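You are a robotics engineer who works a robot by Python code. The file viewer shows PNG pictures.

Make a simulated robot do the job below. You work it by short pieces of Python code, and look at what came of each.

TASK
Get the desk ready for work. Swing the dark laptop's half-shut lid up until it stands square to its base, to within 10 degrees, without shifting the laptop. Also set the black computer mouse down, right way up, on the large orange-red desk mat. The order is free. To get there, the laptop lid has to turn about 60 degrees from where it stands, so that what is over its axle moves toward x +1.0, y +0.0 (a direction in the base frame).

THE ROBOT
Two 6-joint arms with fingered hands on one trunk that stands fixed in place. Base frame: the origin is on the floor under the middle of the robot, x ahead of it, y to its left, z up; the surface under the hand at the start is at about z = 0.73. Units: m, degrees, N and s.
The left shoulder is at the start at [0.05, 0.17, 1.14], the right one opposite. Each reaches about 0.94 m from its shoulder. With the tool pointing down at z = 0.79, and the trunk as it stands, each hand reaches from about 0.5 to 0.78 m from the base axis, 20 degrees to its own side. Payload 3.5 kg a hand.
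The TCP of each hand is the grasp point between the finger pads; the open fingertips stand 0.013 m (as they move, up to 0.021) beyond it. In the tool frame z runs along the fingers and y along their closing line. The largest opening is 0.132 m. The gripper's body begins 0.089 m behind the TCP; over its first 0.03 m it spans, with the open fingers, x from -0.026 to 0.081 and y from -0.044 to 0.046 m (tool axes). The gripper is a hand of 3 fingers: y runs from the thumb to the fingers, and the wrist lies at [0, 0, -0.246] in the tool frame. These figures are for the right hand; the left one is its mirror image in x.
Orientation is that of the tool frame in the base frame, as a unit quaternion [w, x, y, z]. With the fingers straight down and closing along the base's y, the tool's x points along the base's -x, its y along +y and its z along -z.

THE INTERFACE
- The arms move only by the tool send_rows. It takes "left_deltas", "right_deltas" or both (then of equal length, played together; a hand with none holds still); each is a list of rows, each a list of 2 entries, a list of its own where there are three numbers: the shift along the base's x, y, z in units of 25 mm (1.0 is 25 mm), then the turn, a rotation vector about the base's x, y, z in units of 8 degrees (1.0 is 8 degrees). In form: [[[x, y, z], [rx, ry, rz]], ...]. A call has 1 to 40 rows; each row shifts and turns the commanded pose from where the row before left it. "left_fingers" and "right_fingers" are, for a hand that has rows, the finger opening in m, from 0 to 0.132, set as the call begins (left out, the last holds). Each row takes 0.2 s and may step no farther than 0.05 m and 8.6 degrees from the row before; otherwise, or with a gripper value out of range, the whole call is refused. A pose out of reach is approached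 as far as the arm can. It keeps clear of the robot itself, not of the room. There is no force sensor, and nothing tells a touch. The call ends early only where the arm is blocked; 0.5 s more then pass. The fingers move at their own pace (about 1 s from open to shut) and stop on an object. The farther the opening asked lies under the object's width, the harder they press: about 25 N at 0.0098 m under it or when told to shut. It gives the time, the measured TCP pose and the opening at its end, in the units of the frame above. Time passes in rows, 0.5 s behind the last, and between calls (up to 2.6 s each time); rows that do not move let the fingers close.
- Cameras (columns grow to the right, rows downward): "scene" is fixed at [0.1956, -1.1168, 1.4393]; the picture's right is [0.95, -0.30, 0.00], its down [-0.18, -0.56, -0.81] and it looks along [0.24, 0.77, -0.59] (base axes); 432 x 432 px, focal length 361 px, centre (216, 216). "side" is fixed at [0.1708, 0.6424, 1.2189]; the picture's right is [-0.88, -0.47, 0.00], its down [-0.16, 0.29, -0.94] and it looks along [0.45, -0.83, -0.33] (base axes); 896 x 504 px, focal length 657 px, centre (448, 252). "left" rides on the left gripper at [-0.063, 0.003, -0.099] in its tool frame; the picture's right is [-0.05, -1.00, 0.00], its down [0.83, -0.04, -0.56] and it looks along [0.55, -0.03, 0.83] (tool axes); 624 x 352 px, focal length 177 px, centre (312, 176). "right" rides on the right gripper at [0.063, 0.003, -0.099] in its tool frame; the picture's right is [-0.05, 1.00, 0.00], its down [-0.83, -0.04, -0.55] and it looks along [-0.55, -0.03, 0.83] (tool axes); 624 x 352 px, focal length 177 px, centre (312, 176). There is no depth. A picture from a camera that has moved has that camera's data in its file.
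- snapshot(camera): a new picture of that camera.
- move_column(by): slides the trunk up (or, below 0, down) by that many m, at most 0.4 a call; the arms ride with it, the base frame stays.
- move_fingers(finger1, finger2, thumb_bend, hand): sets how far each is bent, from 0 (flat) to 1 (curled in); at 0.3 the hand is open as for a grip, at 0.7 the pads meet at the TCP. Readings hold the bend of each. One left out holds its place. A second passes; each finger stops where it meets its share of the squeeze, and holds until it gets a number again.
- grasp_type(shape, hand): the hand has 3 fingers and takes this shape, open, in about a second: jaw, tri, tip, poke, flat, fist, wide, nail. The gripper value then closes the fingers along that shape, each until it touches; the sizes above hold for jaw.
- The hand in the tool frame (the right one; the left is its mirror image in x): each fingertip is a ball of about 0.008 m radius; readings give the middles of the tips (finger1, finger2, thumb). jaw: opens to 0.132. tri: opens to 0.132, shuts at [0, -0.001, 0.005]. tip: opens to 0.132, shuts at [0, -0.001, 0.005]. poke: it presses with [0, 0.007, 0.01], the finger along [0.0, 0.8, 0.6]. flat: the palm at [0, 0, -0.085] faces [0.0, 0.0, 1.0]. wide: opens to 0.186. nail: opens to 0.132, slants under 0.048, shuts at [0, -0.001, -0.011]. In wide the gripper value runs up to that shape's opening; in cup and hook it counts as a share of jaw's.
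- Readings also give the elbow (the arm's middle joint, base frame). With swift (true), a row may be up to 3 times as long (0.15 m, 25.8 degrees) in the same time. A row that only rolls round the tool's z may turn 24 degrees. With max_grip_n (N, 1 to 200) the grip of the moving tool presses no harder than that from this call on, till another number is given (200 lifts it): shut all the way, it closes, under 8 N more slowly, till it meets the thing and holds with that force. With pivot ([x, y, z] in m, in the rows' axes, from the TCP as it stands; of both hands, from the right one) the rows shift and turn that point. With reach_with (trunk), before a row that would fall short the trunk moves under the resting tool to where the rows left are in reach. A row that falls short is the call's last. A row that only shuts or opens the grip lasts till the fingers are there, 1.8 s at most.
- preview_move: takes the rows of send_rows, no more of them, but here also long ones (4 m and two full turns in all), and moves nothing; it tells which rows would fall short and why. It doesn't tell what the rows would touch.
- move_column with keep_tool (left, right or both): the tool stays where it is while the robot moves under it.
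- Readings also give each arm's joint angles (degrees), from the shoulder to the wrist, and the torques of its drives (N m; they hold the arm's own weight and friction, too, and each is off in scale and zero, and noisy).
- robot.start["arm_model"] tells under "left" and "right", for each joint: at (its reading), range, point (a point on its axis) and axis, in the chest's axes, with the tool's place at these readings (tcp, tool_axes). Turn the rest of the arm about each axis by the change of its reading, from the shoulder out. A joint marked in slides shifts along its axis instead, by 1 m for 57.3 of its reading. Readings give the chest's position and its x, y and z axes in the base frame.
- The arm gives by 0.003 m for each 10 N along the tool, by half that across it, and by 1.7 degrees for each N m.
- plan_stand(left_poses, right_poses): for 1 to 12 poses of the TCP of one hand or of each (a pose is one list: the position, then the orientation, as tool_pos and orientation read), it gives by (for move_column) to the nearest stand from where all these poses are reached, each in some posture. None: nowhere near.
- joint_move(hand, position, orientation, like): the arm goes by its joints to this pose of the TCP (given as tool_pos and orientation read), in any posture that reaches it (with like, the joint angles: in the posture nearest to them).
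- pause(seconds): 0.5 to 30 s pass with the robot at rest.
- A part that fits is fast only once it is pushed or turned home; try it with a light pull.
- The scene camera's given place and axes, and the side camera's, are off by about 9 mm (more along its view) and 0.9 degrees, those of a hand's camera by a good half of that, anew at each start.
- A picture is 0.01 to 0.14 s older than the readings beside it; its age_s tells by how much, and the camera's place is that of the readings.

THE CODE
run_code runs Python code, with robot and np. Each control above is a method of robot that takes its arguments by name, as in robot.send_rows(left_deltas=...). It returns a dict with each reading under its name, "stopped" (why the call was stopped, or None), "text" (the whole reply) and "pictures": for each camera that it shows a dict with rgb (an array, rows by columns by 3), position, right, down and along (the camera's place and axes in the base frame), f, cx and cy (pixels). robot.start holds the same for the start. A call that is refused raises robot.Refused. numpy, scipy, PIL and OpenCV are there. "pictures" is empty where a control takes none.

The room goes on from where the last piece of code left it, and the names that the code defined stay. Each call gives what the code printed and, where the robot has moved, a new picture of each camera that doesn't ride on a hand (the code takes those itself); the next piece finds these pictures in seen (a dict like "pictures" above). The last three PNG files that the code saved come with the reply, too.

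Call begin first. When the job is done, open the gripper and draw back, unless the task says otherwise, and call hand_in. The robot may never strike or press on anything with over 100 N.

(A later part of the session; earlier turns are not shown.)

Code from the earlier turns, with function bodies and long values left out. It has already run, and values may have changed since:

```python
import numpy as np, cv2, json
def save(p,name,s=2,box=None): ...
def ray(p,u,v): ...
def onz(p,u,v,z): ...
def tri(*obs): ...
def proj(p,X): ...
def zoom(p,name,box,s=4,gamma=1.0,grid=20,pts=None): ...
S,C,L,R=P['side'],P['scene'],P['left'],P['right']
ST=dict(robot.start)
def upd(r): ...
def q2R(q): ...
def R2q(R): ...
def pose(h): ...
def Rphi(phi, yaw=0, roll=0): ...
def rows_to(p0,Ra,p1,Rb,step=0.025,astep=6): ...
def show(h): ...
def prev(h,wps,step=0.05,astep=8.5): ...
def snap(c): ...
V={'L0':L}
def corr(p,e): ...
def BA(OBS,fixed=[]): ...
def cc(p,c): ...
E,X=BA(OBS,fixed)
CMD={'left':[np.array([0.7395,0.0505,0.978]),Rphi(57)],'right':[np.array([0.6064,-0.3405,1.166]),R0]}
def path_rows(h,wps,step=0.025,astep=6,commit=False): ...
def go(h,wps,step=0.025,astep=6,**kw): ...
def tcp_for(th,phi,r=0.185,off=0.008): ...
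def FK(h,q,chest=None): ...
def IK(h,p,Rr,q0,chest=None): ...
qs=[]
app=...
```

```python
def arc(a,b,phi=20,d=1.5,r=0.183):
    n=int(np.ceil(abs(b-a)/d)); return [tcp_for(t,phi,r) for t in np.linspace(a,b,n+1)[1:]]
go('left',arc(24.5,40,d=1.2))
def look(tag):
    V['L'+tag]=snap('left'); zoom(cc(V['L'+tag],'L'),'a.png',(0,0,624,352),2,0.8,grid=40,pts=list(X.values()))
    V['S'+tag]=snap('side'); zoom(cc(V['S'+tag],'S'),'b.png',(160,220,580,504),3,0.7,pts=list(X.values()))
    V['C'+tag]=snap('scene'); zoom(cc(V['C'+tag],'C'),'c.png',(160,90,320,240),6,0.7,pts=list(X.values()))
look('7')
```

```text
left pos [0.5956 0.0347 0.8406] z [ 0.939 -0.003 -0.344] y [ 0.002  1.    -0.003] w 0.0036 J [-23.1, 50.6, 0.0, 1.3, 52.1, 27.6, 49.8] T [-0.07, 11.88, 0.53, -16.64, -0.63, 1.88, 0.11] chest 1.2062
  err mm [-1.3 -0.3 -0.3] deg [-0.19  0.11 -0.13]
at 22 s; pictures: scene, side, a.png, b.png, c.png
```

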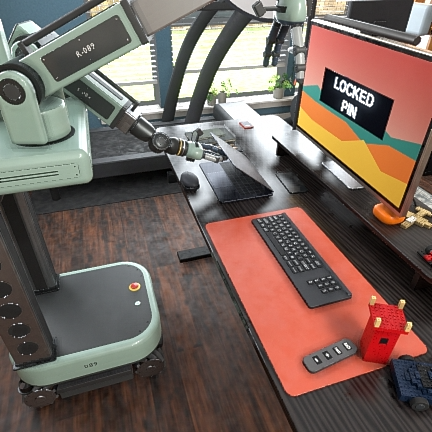

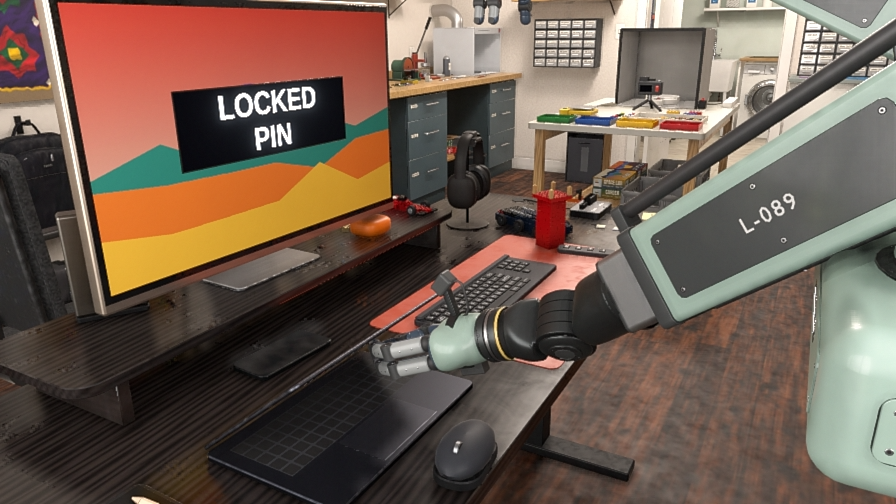

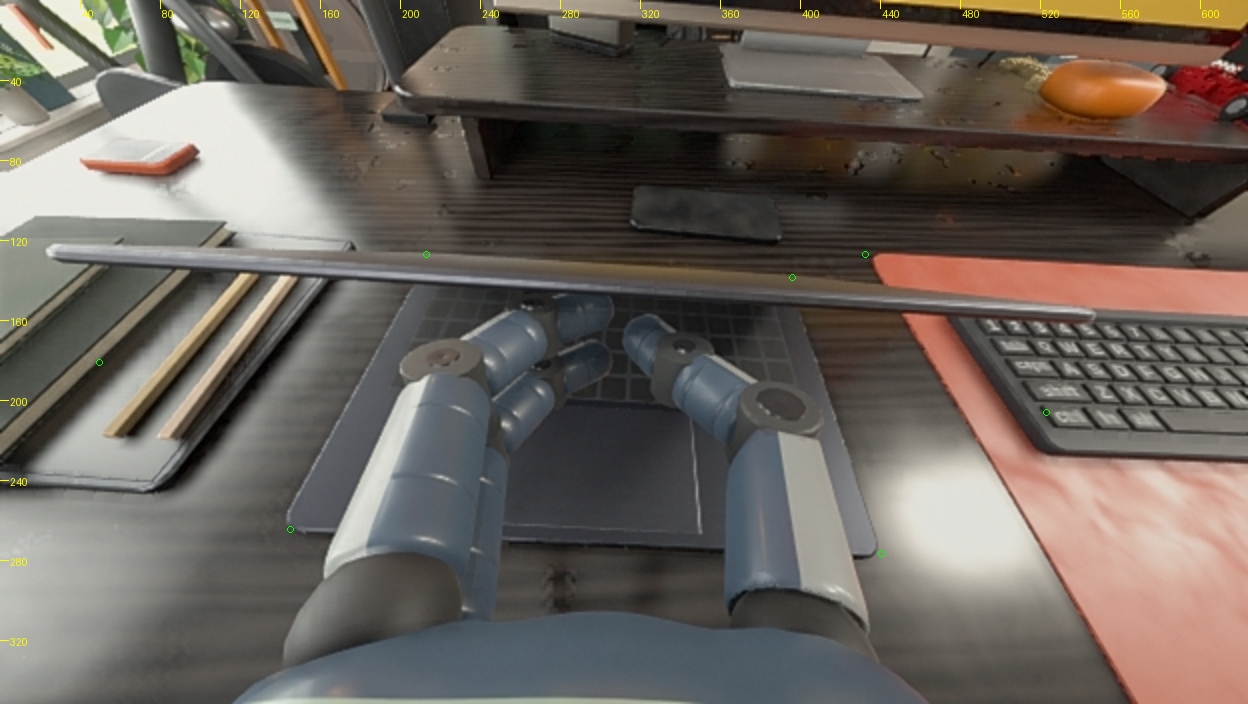

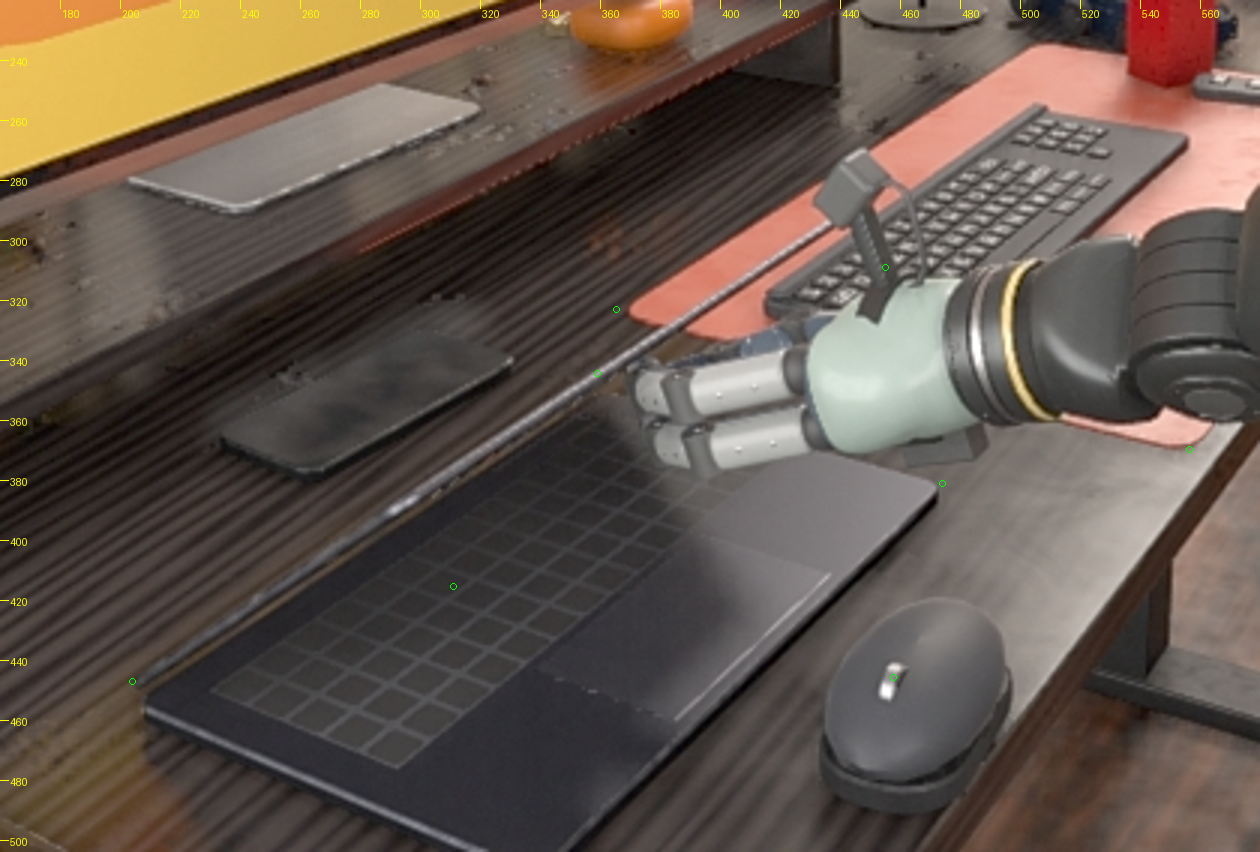

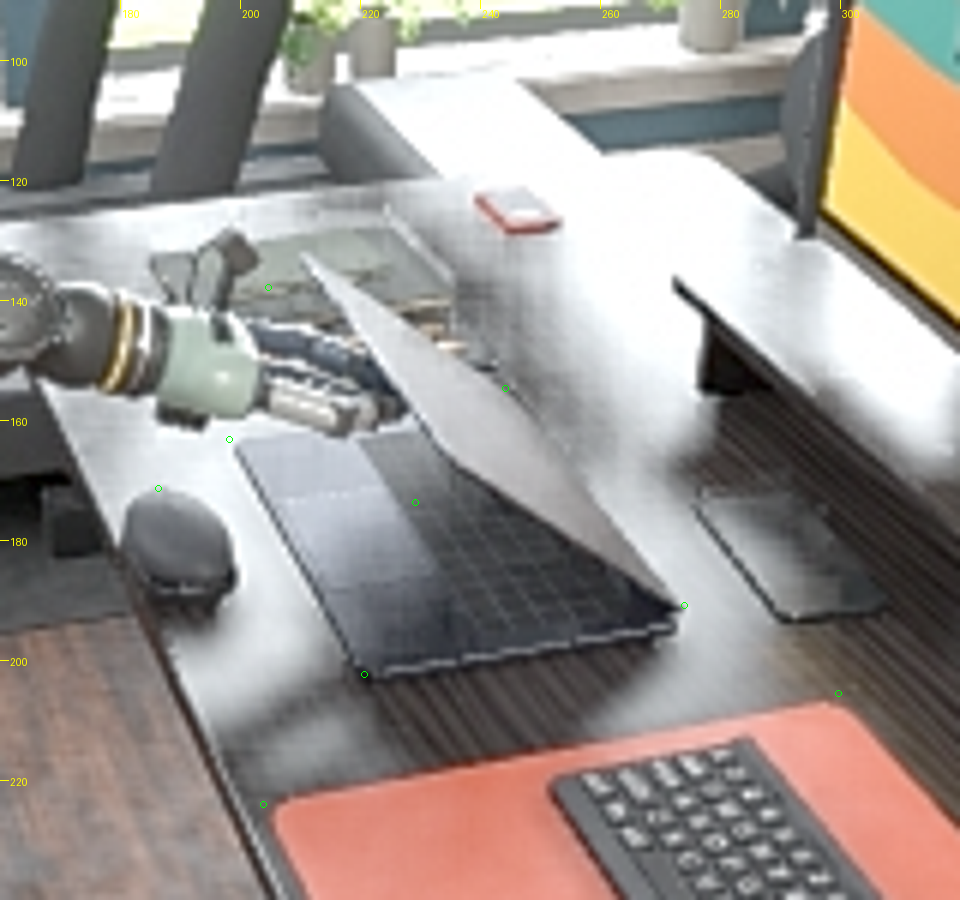

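```python
def gray(p): return cv2.cvtColor(np.array(p['rgb']).astype(np.uint8),cv2.COLOR_RGB2GRAY).astype(np.float32)
def track(p,ref,box,m=8):
    a=cv2.resize(gray(ref)[box[1]:box[3],box[0]:box[2]],None,fx=4,fy=4,interpolation=cv2.INTER_CUBIC)
    b=cv2.resize(gray(p)[box[1]-m:box[3]+m,box[0]-m:box[2]+m],None,fx=4,fy=4,interpolation=cv2.INTER_CUBIC)
    c=cv2.matchTemplate(b,a,cv2.TM_CCOEFF_NORMED);_,mx,_,l=cv2.minMaxLoc(c)
    return (l[0]/4-m,l[1]/4-m,round(mx,2))
BOX=[(255,462,310,494),(455,372,480,396)]
print([track(V['S7'],S,b) for b in BOX])
th=40
for t in [50,60,70]:
    go('left',arc(th,t,d=1.2)); th=t
    s=snap('side'); tr_=[track(s,S,b) for b in BOX]; print(t,tr_)
    if abs(tr_[0][0])>1.2 or abs(tr_[0][1])>1.2: break
look('8')
```

```text
[(0.0, 0.0, 1.0), (0.0, 0.0, 0.99)]
left pos [0.6178 0.0355 0.8643] z [ 0.938 -0.004 -0.345] y [ 0.002  1.    -0.006] w 0.0026 J [-21.8, 54.5, 0.0, 1.4, 56.6, 24.5, 43.9] T [0.31, 12.23, 0.57, -14.77, -0.49, 1.61, -0.01] chest 1.2062
  err mm [-0.6  0.5 -0.2] deg [-0.35  0.2  -0.1 ]
50 [(0.0, 0.0, 0.97), (0.0, 0.0, 1.0)]
left pos [0.6421 0.0361 0.8846] z [ 0.939 -0.004 -0.343] y [ 0.002  1.    -0.006] w 0.0031 J [-20.4, 58.3, 0.0, 1.8, 62.2, 21.6, 37.0] T [-0.49, 11.77, 0.51, -11.11, -0.33, 1.02, -0.02] chest 1.2063
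  err mm [-1.7  1.1  0.7] deg [-0.35  0.04 -0.1 ]
60 [(0.0, 0.0, 0.97), (0.0, 0.0, 1.0)]
left pos [0.6731 0.0343 0.8999] z [ 0.939 -0.002 -0.343] y [ 0.001  1.    -0.004] w 0.0031 J [-19.0, 61.6, 0.0, 2.8, 68.2, 19.2, 29.9] T [-0.71, 12.75, 0.29, -9.67, -0.4, 0.91, -0.05] chest 1.2062
  err mm [ 1.  -0.7  1.2] deg [-0.25  0.04 -0.04]
70 [(0.0, 0.0, 0.93), (0.0, 0.0, 1.0)]
at 29 s; pictures: scene, side, a.png, b.png, c.png
```

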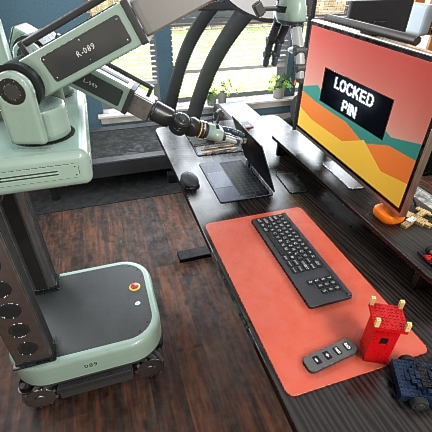

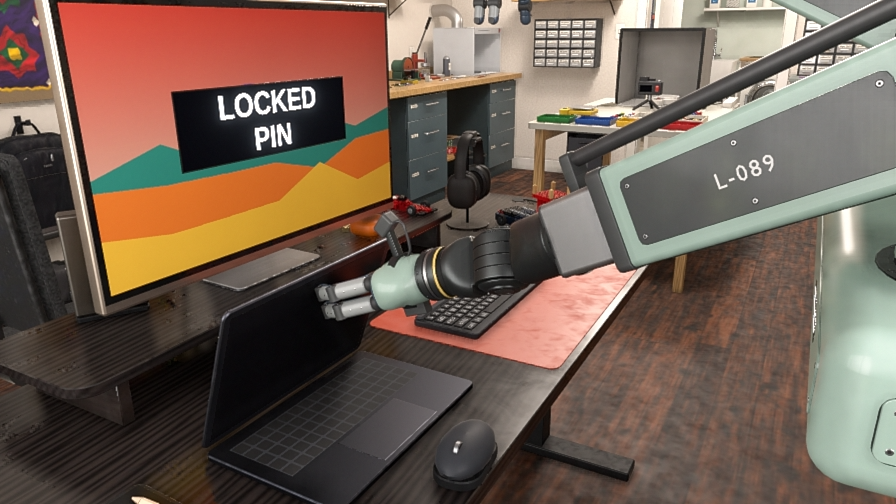

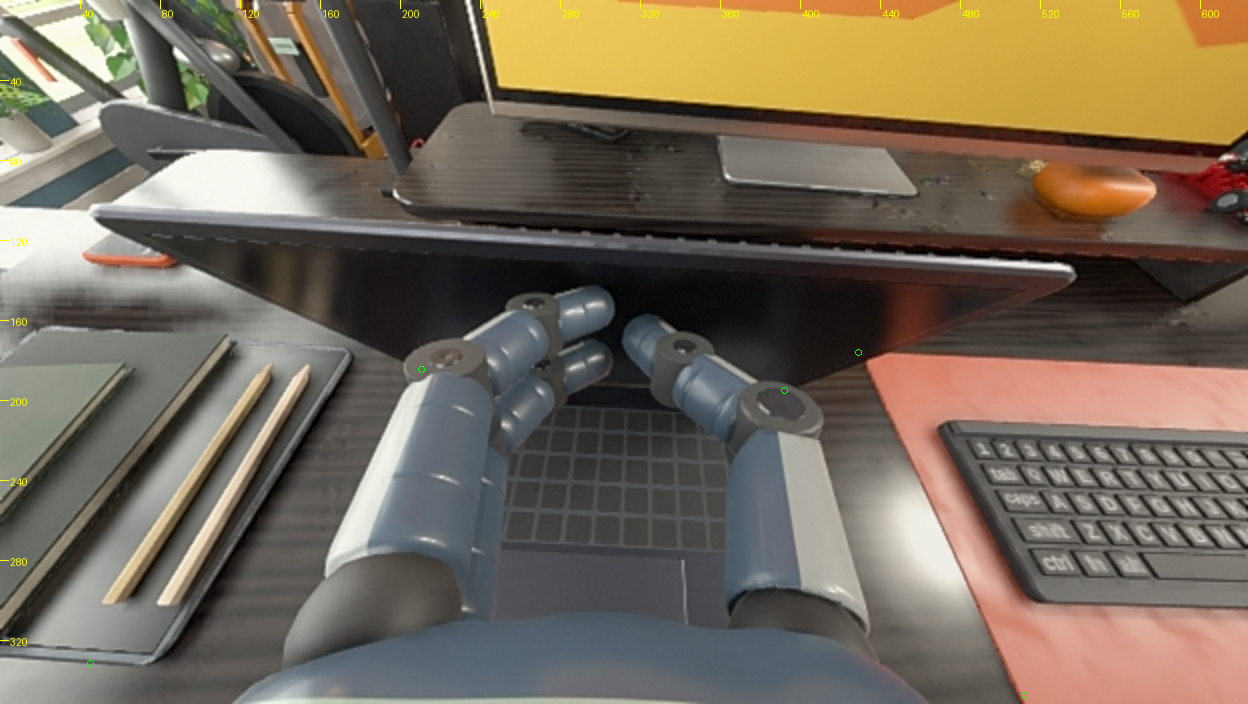

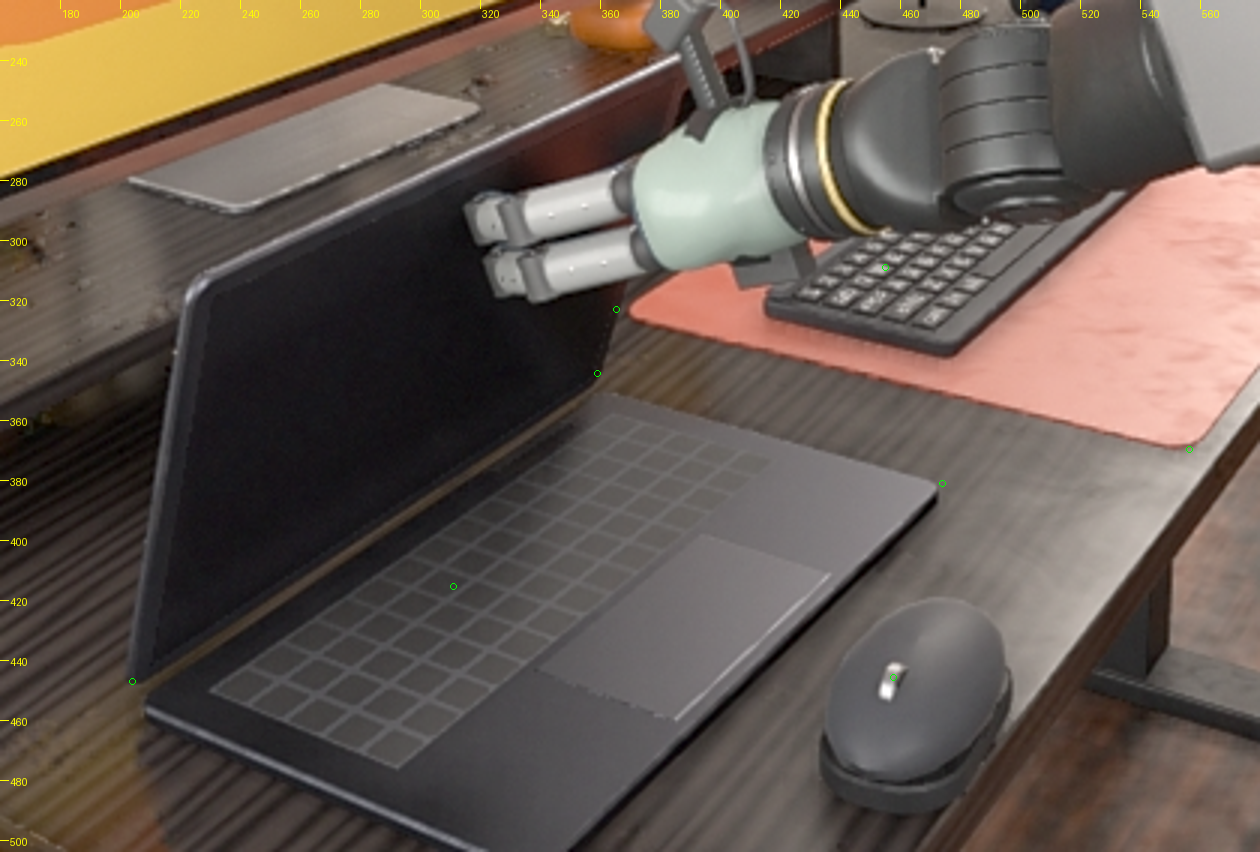

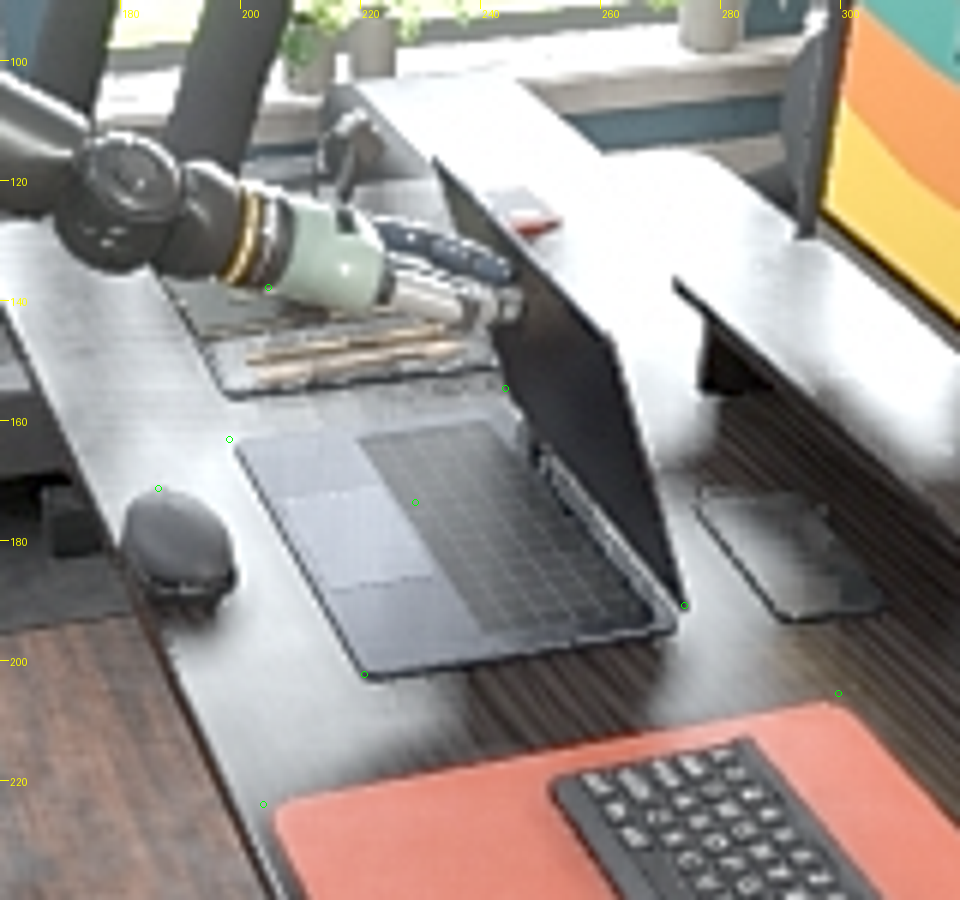

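```python
TL=tri((cc(V['L8'],'L'),45,103),(cc(V['S8'],'S'),223,314),(cc(V['C8'],'C'),232.5,116))
TR=tri((cc(V['L8'],'L'),538,133),(cc(V['C8'],'C'),262,146))
for T,h in((TL,X['hL']),(TR,X['hR'])):
    d=T[0]-h; print(T,np.degrees(np.arctan2(d[2],-d[0])),np.linalg.norm(d))
for t in [79,88]:
    go('left',arc(th,t,d=1.2,r=0.186)); th=t
    s=snap('side'); tr_=[track(s,S,b) for b in BOX]; print(t,tr_)
    if abs(tr_[0][0])>1.2 or abs(tr_[0][1])>1.2: break
look('9')
```

```text
(array([0.6939, 0.1942, 0.9298]), [0.0039, 0.0026, 0.0057]) 71.28913190519049 0.19592190618993655
(array([ 0.6882, -0.1127,  0.9327]), [0.0016, 0.0016]) 71.26353844796365 0.19860357683363006
left pos [0.6986 0.0359 0.9112] z [ 0.94  -0.003 -0.341] y [ 0.002  1.    -0.003] w 0.0033 J [-17.8, 64.3, 0.0, 3.8, 74.1, 17.3, 23.0] T [0.24, 13.13, 0.82, -8.74, -0.37, 0.6, 0.0] chest 1.2062
  err mm [-0.3  0.9  0.7] deg [-0.19 -0.05 -0.13]
79 [(0.0, 0.0, 0.89), (0.0, 0.0, 1.0)]
left pos [0.7275 0.0338 0.9168] z [ 0.94  -0.003 -0.341] y [ 0.002  1.    -0.003] w 0.0034 J [-16.8, 66.1, 0.0, 5.1, 78.7, 15.9, 17.8] T [0.33, 12.85, 0.7, -7.68, -0.23, 0.47, 0.0] chest 1.2062
  err mm [-0.2 -1.2  1.8] deg [-0.19 -0.05 -0.13]
88 [(0.0, 0.0, 0.88), (0.0, 0.0, 1.0)]
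at 33 s; pictures: scene, side, a.png, b.png, c.png
```

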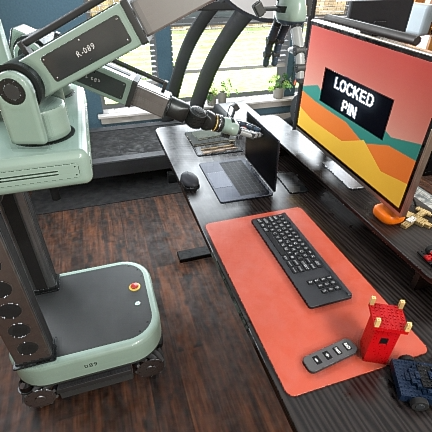

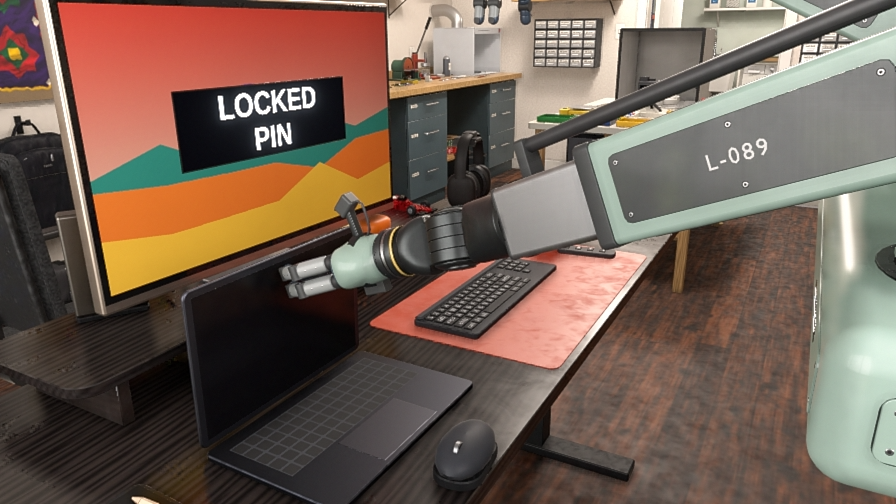

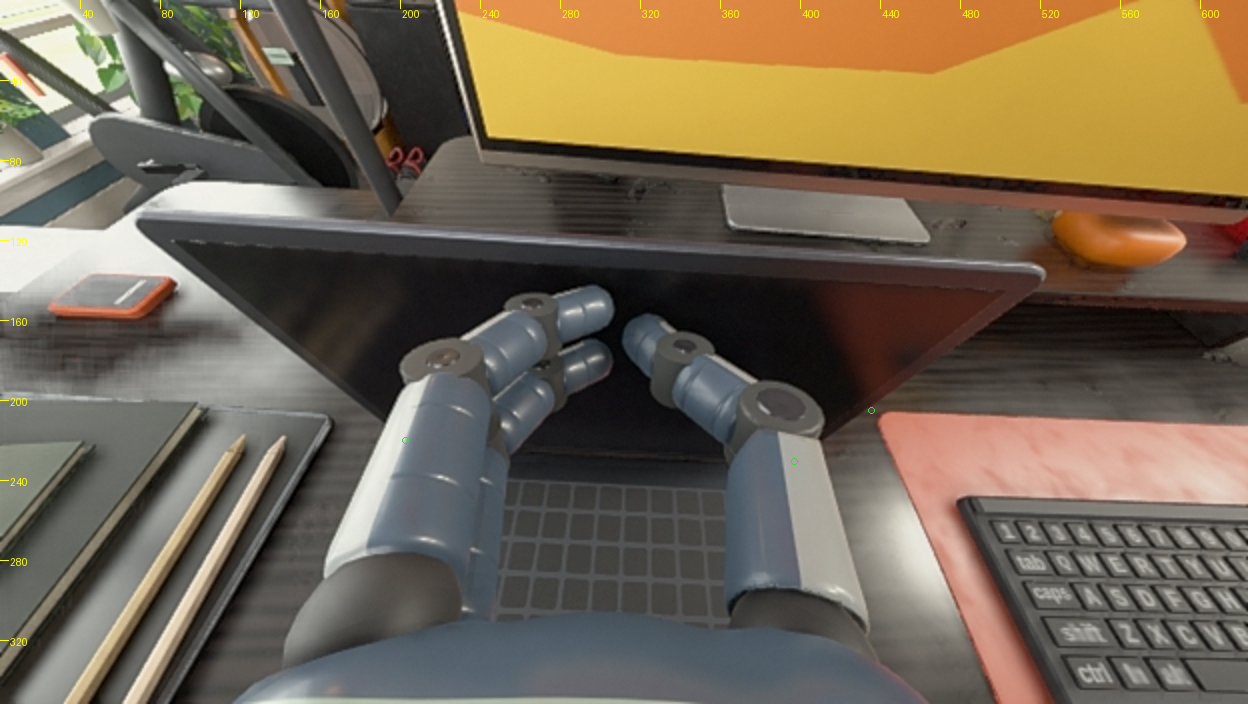

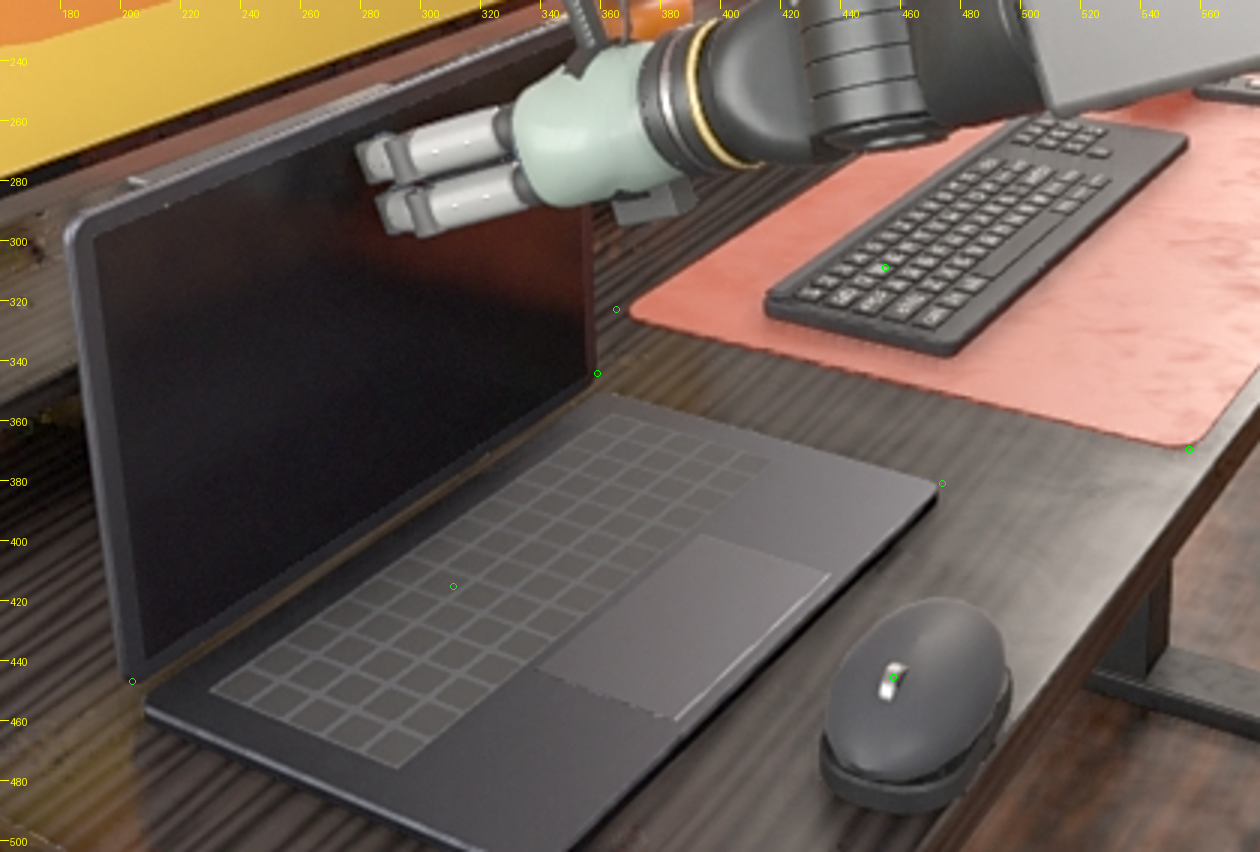

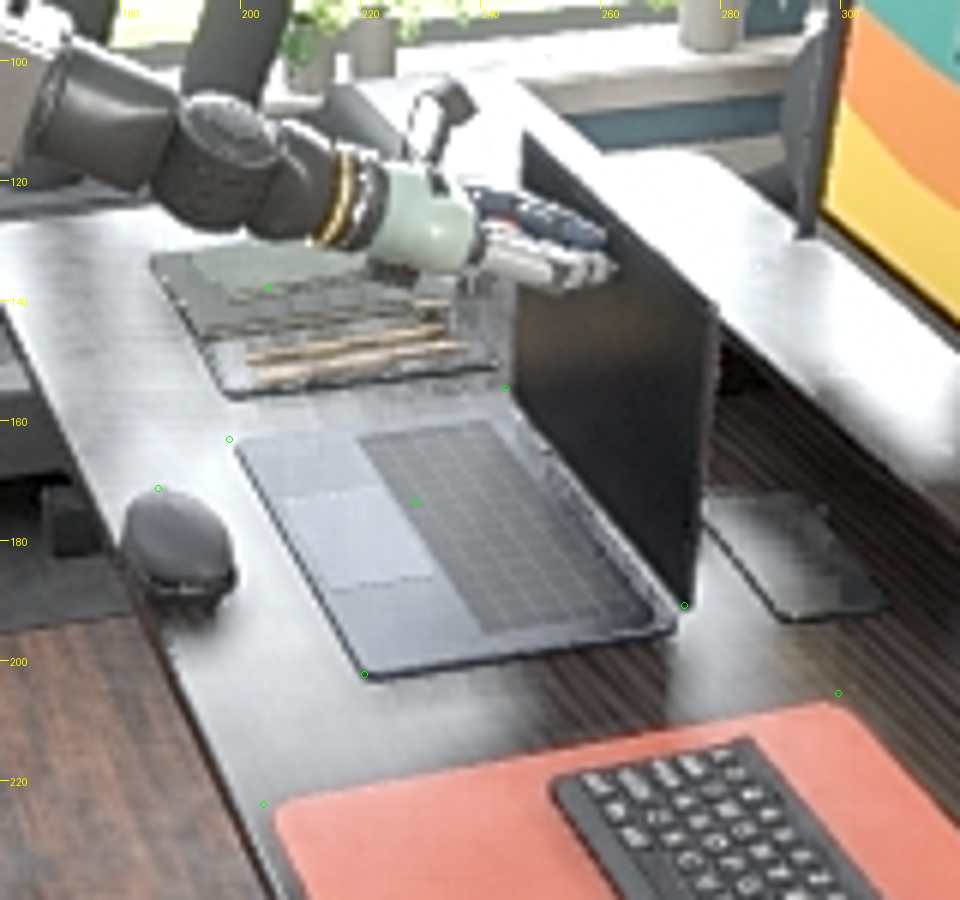

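```python
TL=tri((cc(V['L9'],'L'),68,106),(cc(V['S9'],'S'),183,293),(cc(V['C9'],'C'),247.3,111.5))
TR=tri((cc(V['L9'],'L'),524,134),(cc(V['C9'],'C'),279.5,141.5))
for T,h in((TL,X['hL']),(TR,X['hR'])):
    d=T[0]-h; print(T,np.degrees(np.arctan2(d[2],-d[0])),np.linalg.norm(d))
go('left',[((0.67,0.035,0.92),Rphi(20))],step=0.015)
wp=[((0.675,0.1,0.97),Rphi(0)),((0.65,0.40,1.0),Rphi(0,yaw=20))]
r=prev('left',wp)
if 'every row is in reach' in r['text']: go('left',wp)
s=snap('side');print([track(s,S,b) for b in BOX],track(s,V['S9'],(176,286,200,310)))
```

```text
(array([0.7559, 0.1923, 0.9416]), [0.0031, 0.0027, 0.0049]) 89.75363066967662 0.19739220900026716
(array([ 0.7507, -0.1146,  0.942 ]), [0.0022, 0.0022]) 89.62433452182006 0.1973851228411605
left pos [0.6696 0.0358 0.9221] z [ 0.94  -0.003 -0.341] y [ 0.002  1.    -0.003] w 0.0024 J [-19.0, 64.0, 0.0, 2.1, 74.5, 18.4, 23.1] T [-1.18, 10.11, 0.4, -11.37, -0.11, 0.52, -0.03] chest 1.2062
  err mm [-0.4  0.8  2.1] deg [-0.19 -0.05 -0.13]
every row is in reach
left fingertips at the last pose, as now bent (base frame): [[0.652, 0.412, 1.012], [0.652, 0.412, 0.988], [0.658, 0.392, 1.0]]
left pos [0.6506 0.4002 0.9995] z [ 0.94   0.343 -0.001] y [-0.343  0.94   0.   ] w 0.0024 J [21.6, 62.5, 0.0, 1.6, -3.7, 27.5, 93.3] T [-0.84, 9.99, 0.62, -10.92, 0.1, 1.01, -0.01] chest 1.2062
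  err mm [ 0.6  0.2 -0.5] deg [-0.01  0.08  0.03]
[(0.0, 0.0, 0.84), (0.0, 0.0, 0.98)] (-5.75, 2.0, 0.53)
at 38 s; pictures: scene, side
```

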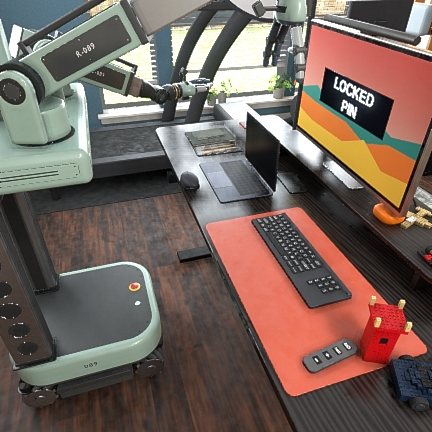

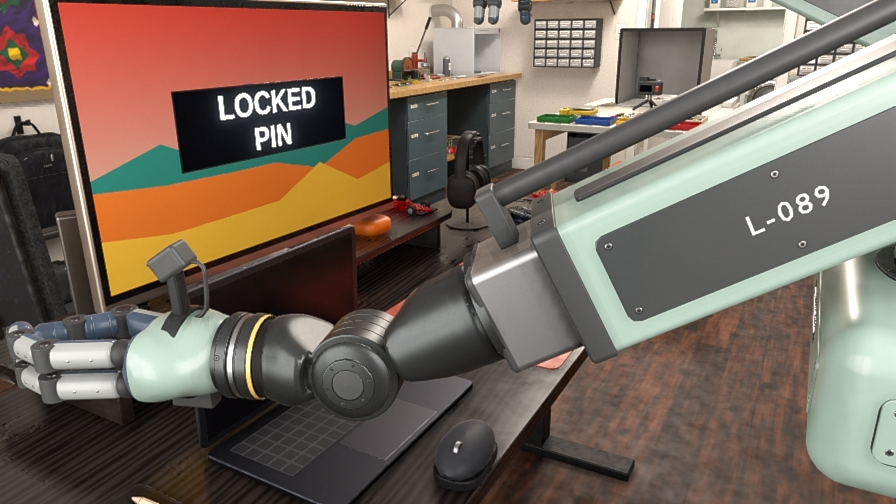

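```python
wp=[((0.66,0.392,1.06),Rphi(15,yaw=20)),((0.62,0.378,1.2),Rphi(65,yaw=20))]
r=prev('left',wp)
if 'every row is in reach' in r['text']: go('left',wp,left_fingers=0.06)
RM=Rphi(90,yaw=-90)
print(RM.as_matrix().round(2))
wp=[((0.53,-0.25,1.05),Rphi(90,yaw=-60)),((0.48,0.0,0.93),RM)]
r=prev('right',wp+[((0.472,0.055,0.85),RM),((0.472,0.055,0.745),RM),((0.472,0.055,0.82),RM),((0.53,-0.36,0.82),RM),((0.53,-0.36,0.745),RM)])
```

```text
left hand would fall short: row 2, 3, 4, 5, 6, 7, 8 (row 2: joint 3 at its end (1 is at the shoulder); short by 0.011 m and 3.0 degrees; another posture of the arm reaches the last pose; with reach_with the robot looks for a place from which the rows are in reach)
left fingertips at the last pose, as now bent (base frame): [[0.63, 0.392, 1.199], [0.609, 0.385, 1.189], [0.626, 0.369, 1.196]]
[[-0.  1.  0.]
 [ 1.  0.  0.]
 [ 0.  0. -1.]]
every row is in reach
right fingertips at the last pose, as now bent (base frame): [[0.604, -0.347, 0.742], [0.604, -0.371, 0.742], [0.455, -0.359, 0.743]]
at 38 s; pictures: scene, side
```

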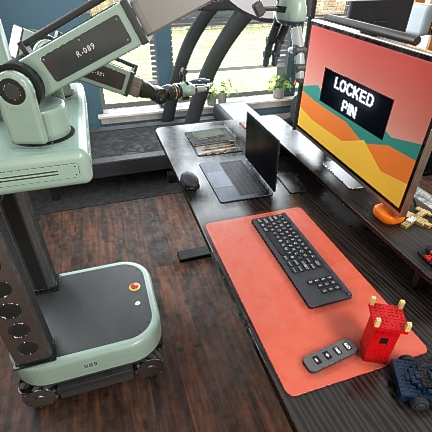

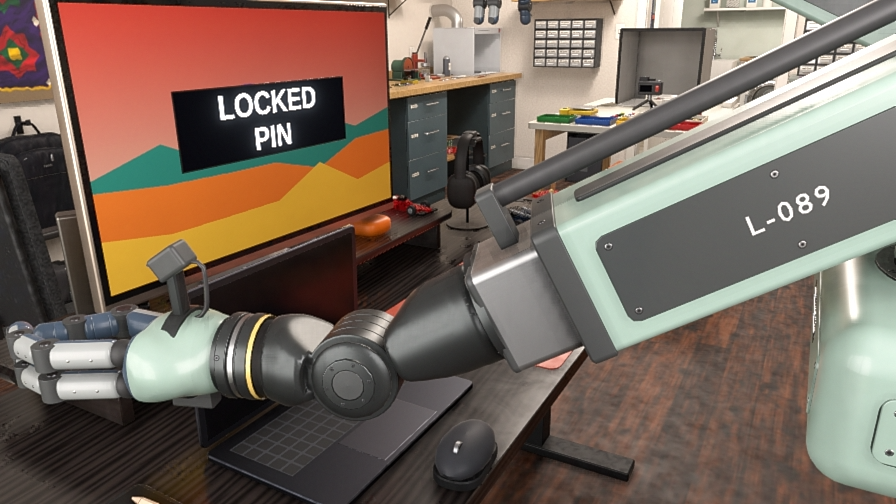

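```python
wpl=[((0.69,0.412,1.03),Rphi(15,yaw=20)),((0.67,0.405,1.08),Rphi(45,yaw=20)),((0.60,0.37,1.2),Rphi(75,yaw=20))]
r=prev('left',wpl)
if 'every row is in reach' in r['text']:
    go('left',wpl,left_fingers=0.10)
    go('right',wp,step=0.03)
    V['R1']=snap('right'); zoom(cc(V['R1'],'R'),'a.png',(0,0,624,352),2,0.8,grid=40,pts=list(X.values()))
    s=snap('side');print([track(s,S,b) for b in BOX],track(s,V['S9'],(176,286,200,310)))
```

```text
left hand would fall short: row 2, 3, 4, 5, 6, 7, 8, 9, 10 (row 2: the arm can't take that pose from this posture; short by 0.004 m and 1.0 degrees; another posture of the arm reaches the last pose; with reach_with the robot looks for a place from which the rows are in reach)
left fingertips at the last pose, as now bent (base frame): [[0.61, 0.384, 1.197], [0.588, 0.376, 1.191], [0.605, 0.36, 1.196]]
at 38 s; pictures: scene, side
```

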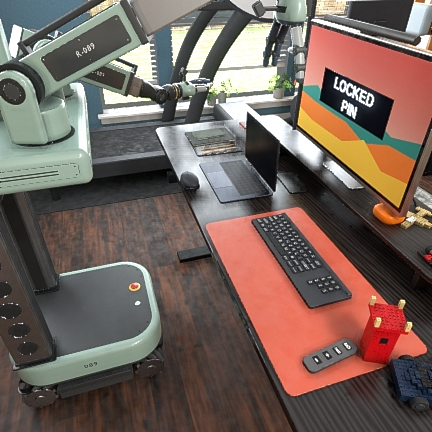

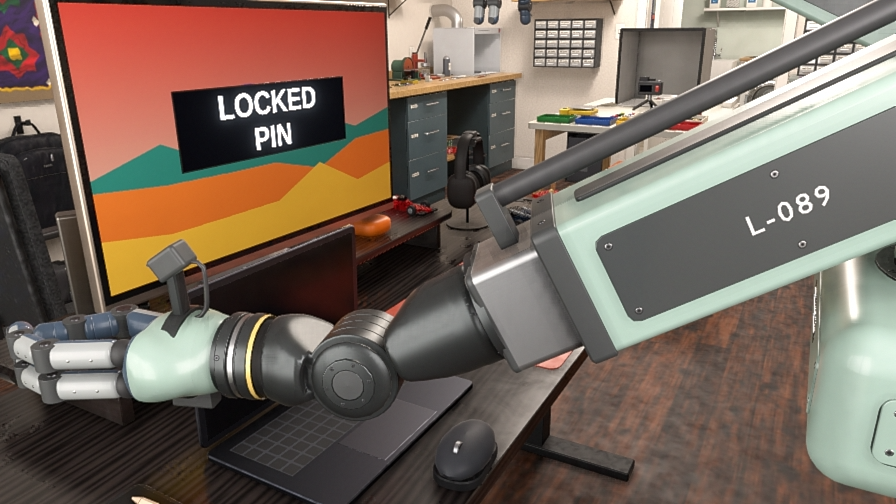

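```python
tp=np.array([0.60,0.37,1.2]);tR=Rphi(75,yaw=20)
q1=IK('left',tp,tR,[20,115,0,6,0,-100,90]);print(q1.round(1))
q0=np.array(ST['left_joint angles'])
for s_ in np.linspace(0,1,6): print(FK('left',q0+(q1-q0)*s_)[0].round(3))
r=upd(robot.joint_move(hand='left',position=tp.tolist(),orientation=R2q(tR),like=q1.round(1).tolist())); CMD['left']=[tp,tR]; show('left')
go('right',wp,step=0.03)
V['R1']=snap('right'); zoom(cc(V['R1'],'R'),'a.png',(0,0,624,352),2,0.8,grid=40,pts=list(X.values()))
s=snap('side');print([track(s,S,b) for b in BOX],track(s,V['S9'],(176,286,200,310)))
```

```text
[ 1.970e+01  1.139e+02  0.000e+00  8.600e+00 -1.000e-01 -9.890e+01
  9.020e+01]
[0.651 0.402 1.   ]
[0.692 0.421 1.003]
[0.709 0.427 1.024]
[0.699 0.42  1.063]
[0.662 0.4   1.122]
[0.6  0.37 1.2 ]
left pos [0.6009 0.3704 1.201 ] z [ 0.242  0.087 -0.966] y [-0.344  0.939 -0.001] w 0.0024 J [20.0, 114.0, 0.0, 8.6, 0.0, -99.0, 90.1] T [-0.41, 11.05, 0.83, 9.8, 0.11, 0.2, -0.02] chest 1.2062
right pos [0.4821 0.     0.9324] z [ 0.001 -0.007 -1.   ] y [1.    0.    0.001] w 0.1318 J [-21.8, 86.6, 0.0, 2.5, -0.4, -86.6, 21.8] T [2.15, 8.9, -0.93, -1.03, 0.19, 0.29, 0.16] chest 1.2067
  err mm [2.1 0.  2.4] deg [-0.41 -0.08 -0.  ]
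[(0.0, 0.0, 0.85), (0.0, 0.0, 1.0)] (-0.25, 0.0, 0.99)
at 46 s; pictures: scene, side, a.png
```

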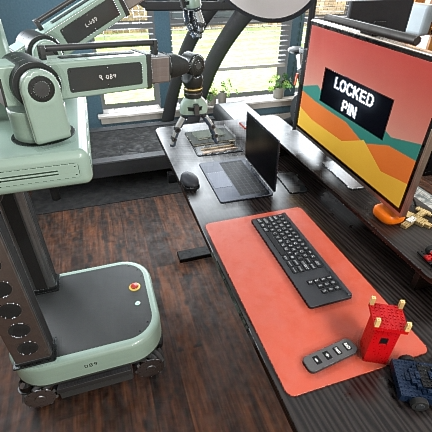

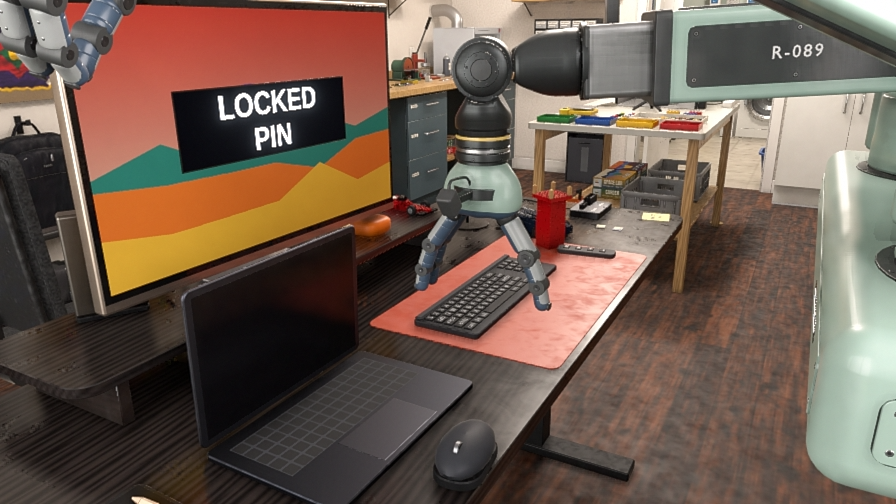

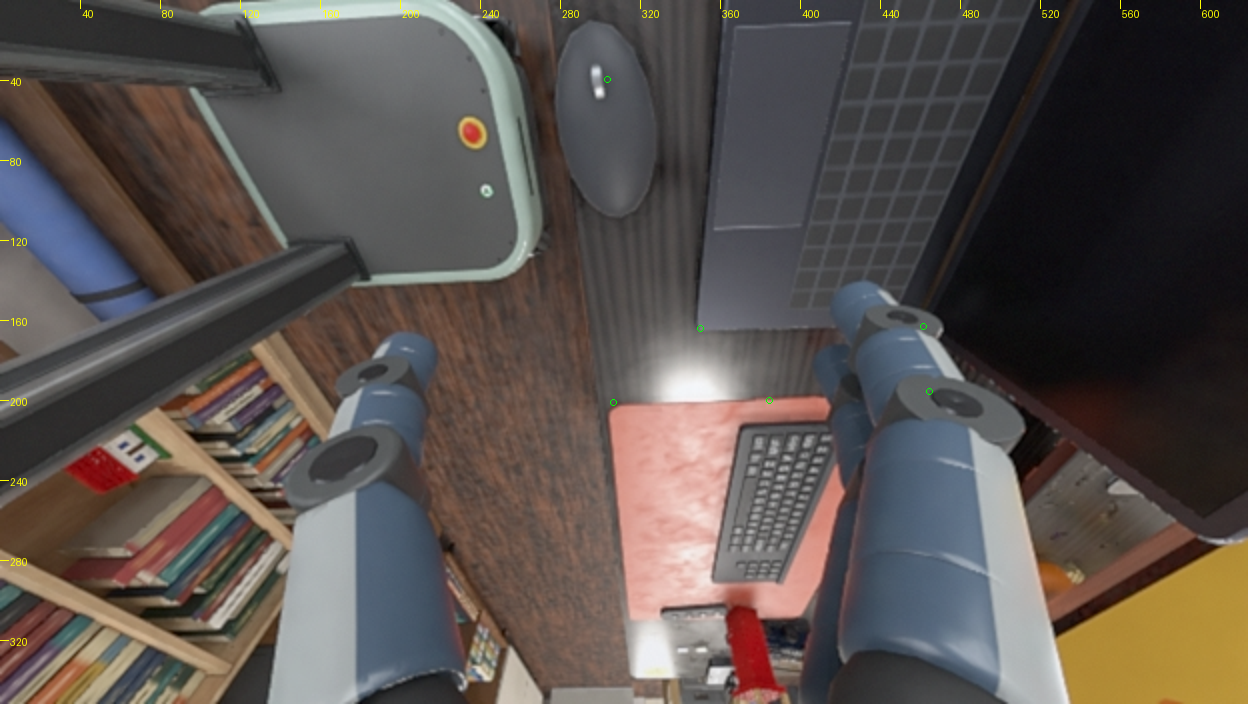

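```python
go('right',[((0.472,0.10,0.86),RM)],step=0.02)
V['R2']=snap('right')
go('right',[((0.472,0.055,0.815),RM)],step=0.02,right_fingers=0.10)
upd(robot.pause(seconds=1.0))
V['R3']=snap('right'); V['S10']=snap('side')
zoom(V['R2'],'a.png',(200,40,420,240),5,0.7)
zoom(V['R3'],'b.png',(180,0,440,220),5,0.7)
zoom(V['S10'],'c.png',(380,300,580,504),5,0.7)
print(ST['right_fingertips'],ST['right_grip_width'])
```

```text
right pos [0.4721 0.1016 0.861 ] z [ 0.    -0.003 -1.   ] y [ 1.     0.003 -0.   ] w 0.1318 J [-32.8, 78.9, 0.0, 5.2, -0.3, -78.9, 32.7] T [2.14, 10.43, -1.01, -3.98, 0.13, 0.11, 0.13] chest 1.2067
  err mm [0.1 1.6 1. ] deg [-0.16 -0.    0.16]
right pos [0.4721 0.0561 0.8167] z [ 0.001 -0.007 -1.   ] y [1.    0.003 0.001] w 0.0977 J [-28.3, 73.4, 0.0, 4.6, -0.3, -73.4, 28.2] T [1.81, 9.18, -0.72, -6.31, 0.09, 0.22, 0.17] chest 1.2067
  err mm [0.1 1.1 1.7] deg [-0.41 -0.08  0.16]
[[0.0122, 0.058, 0.0049], [-0.0116, 0.0583, 0.0045], [-0.0003, -0.0587, 0.0041]] 0.099
at 51 s; pictures: scene, side, a.png, b.png, c.png
```

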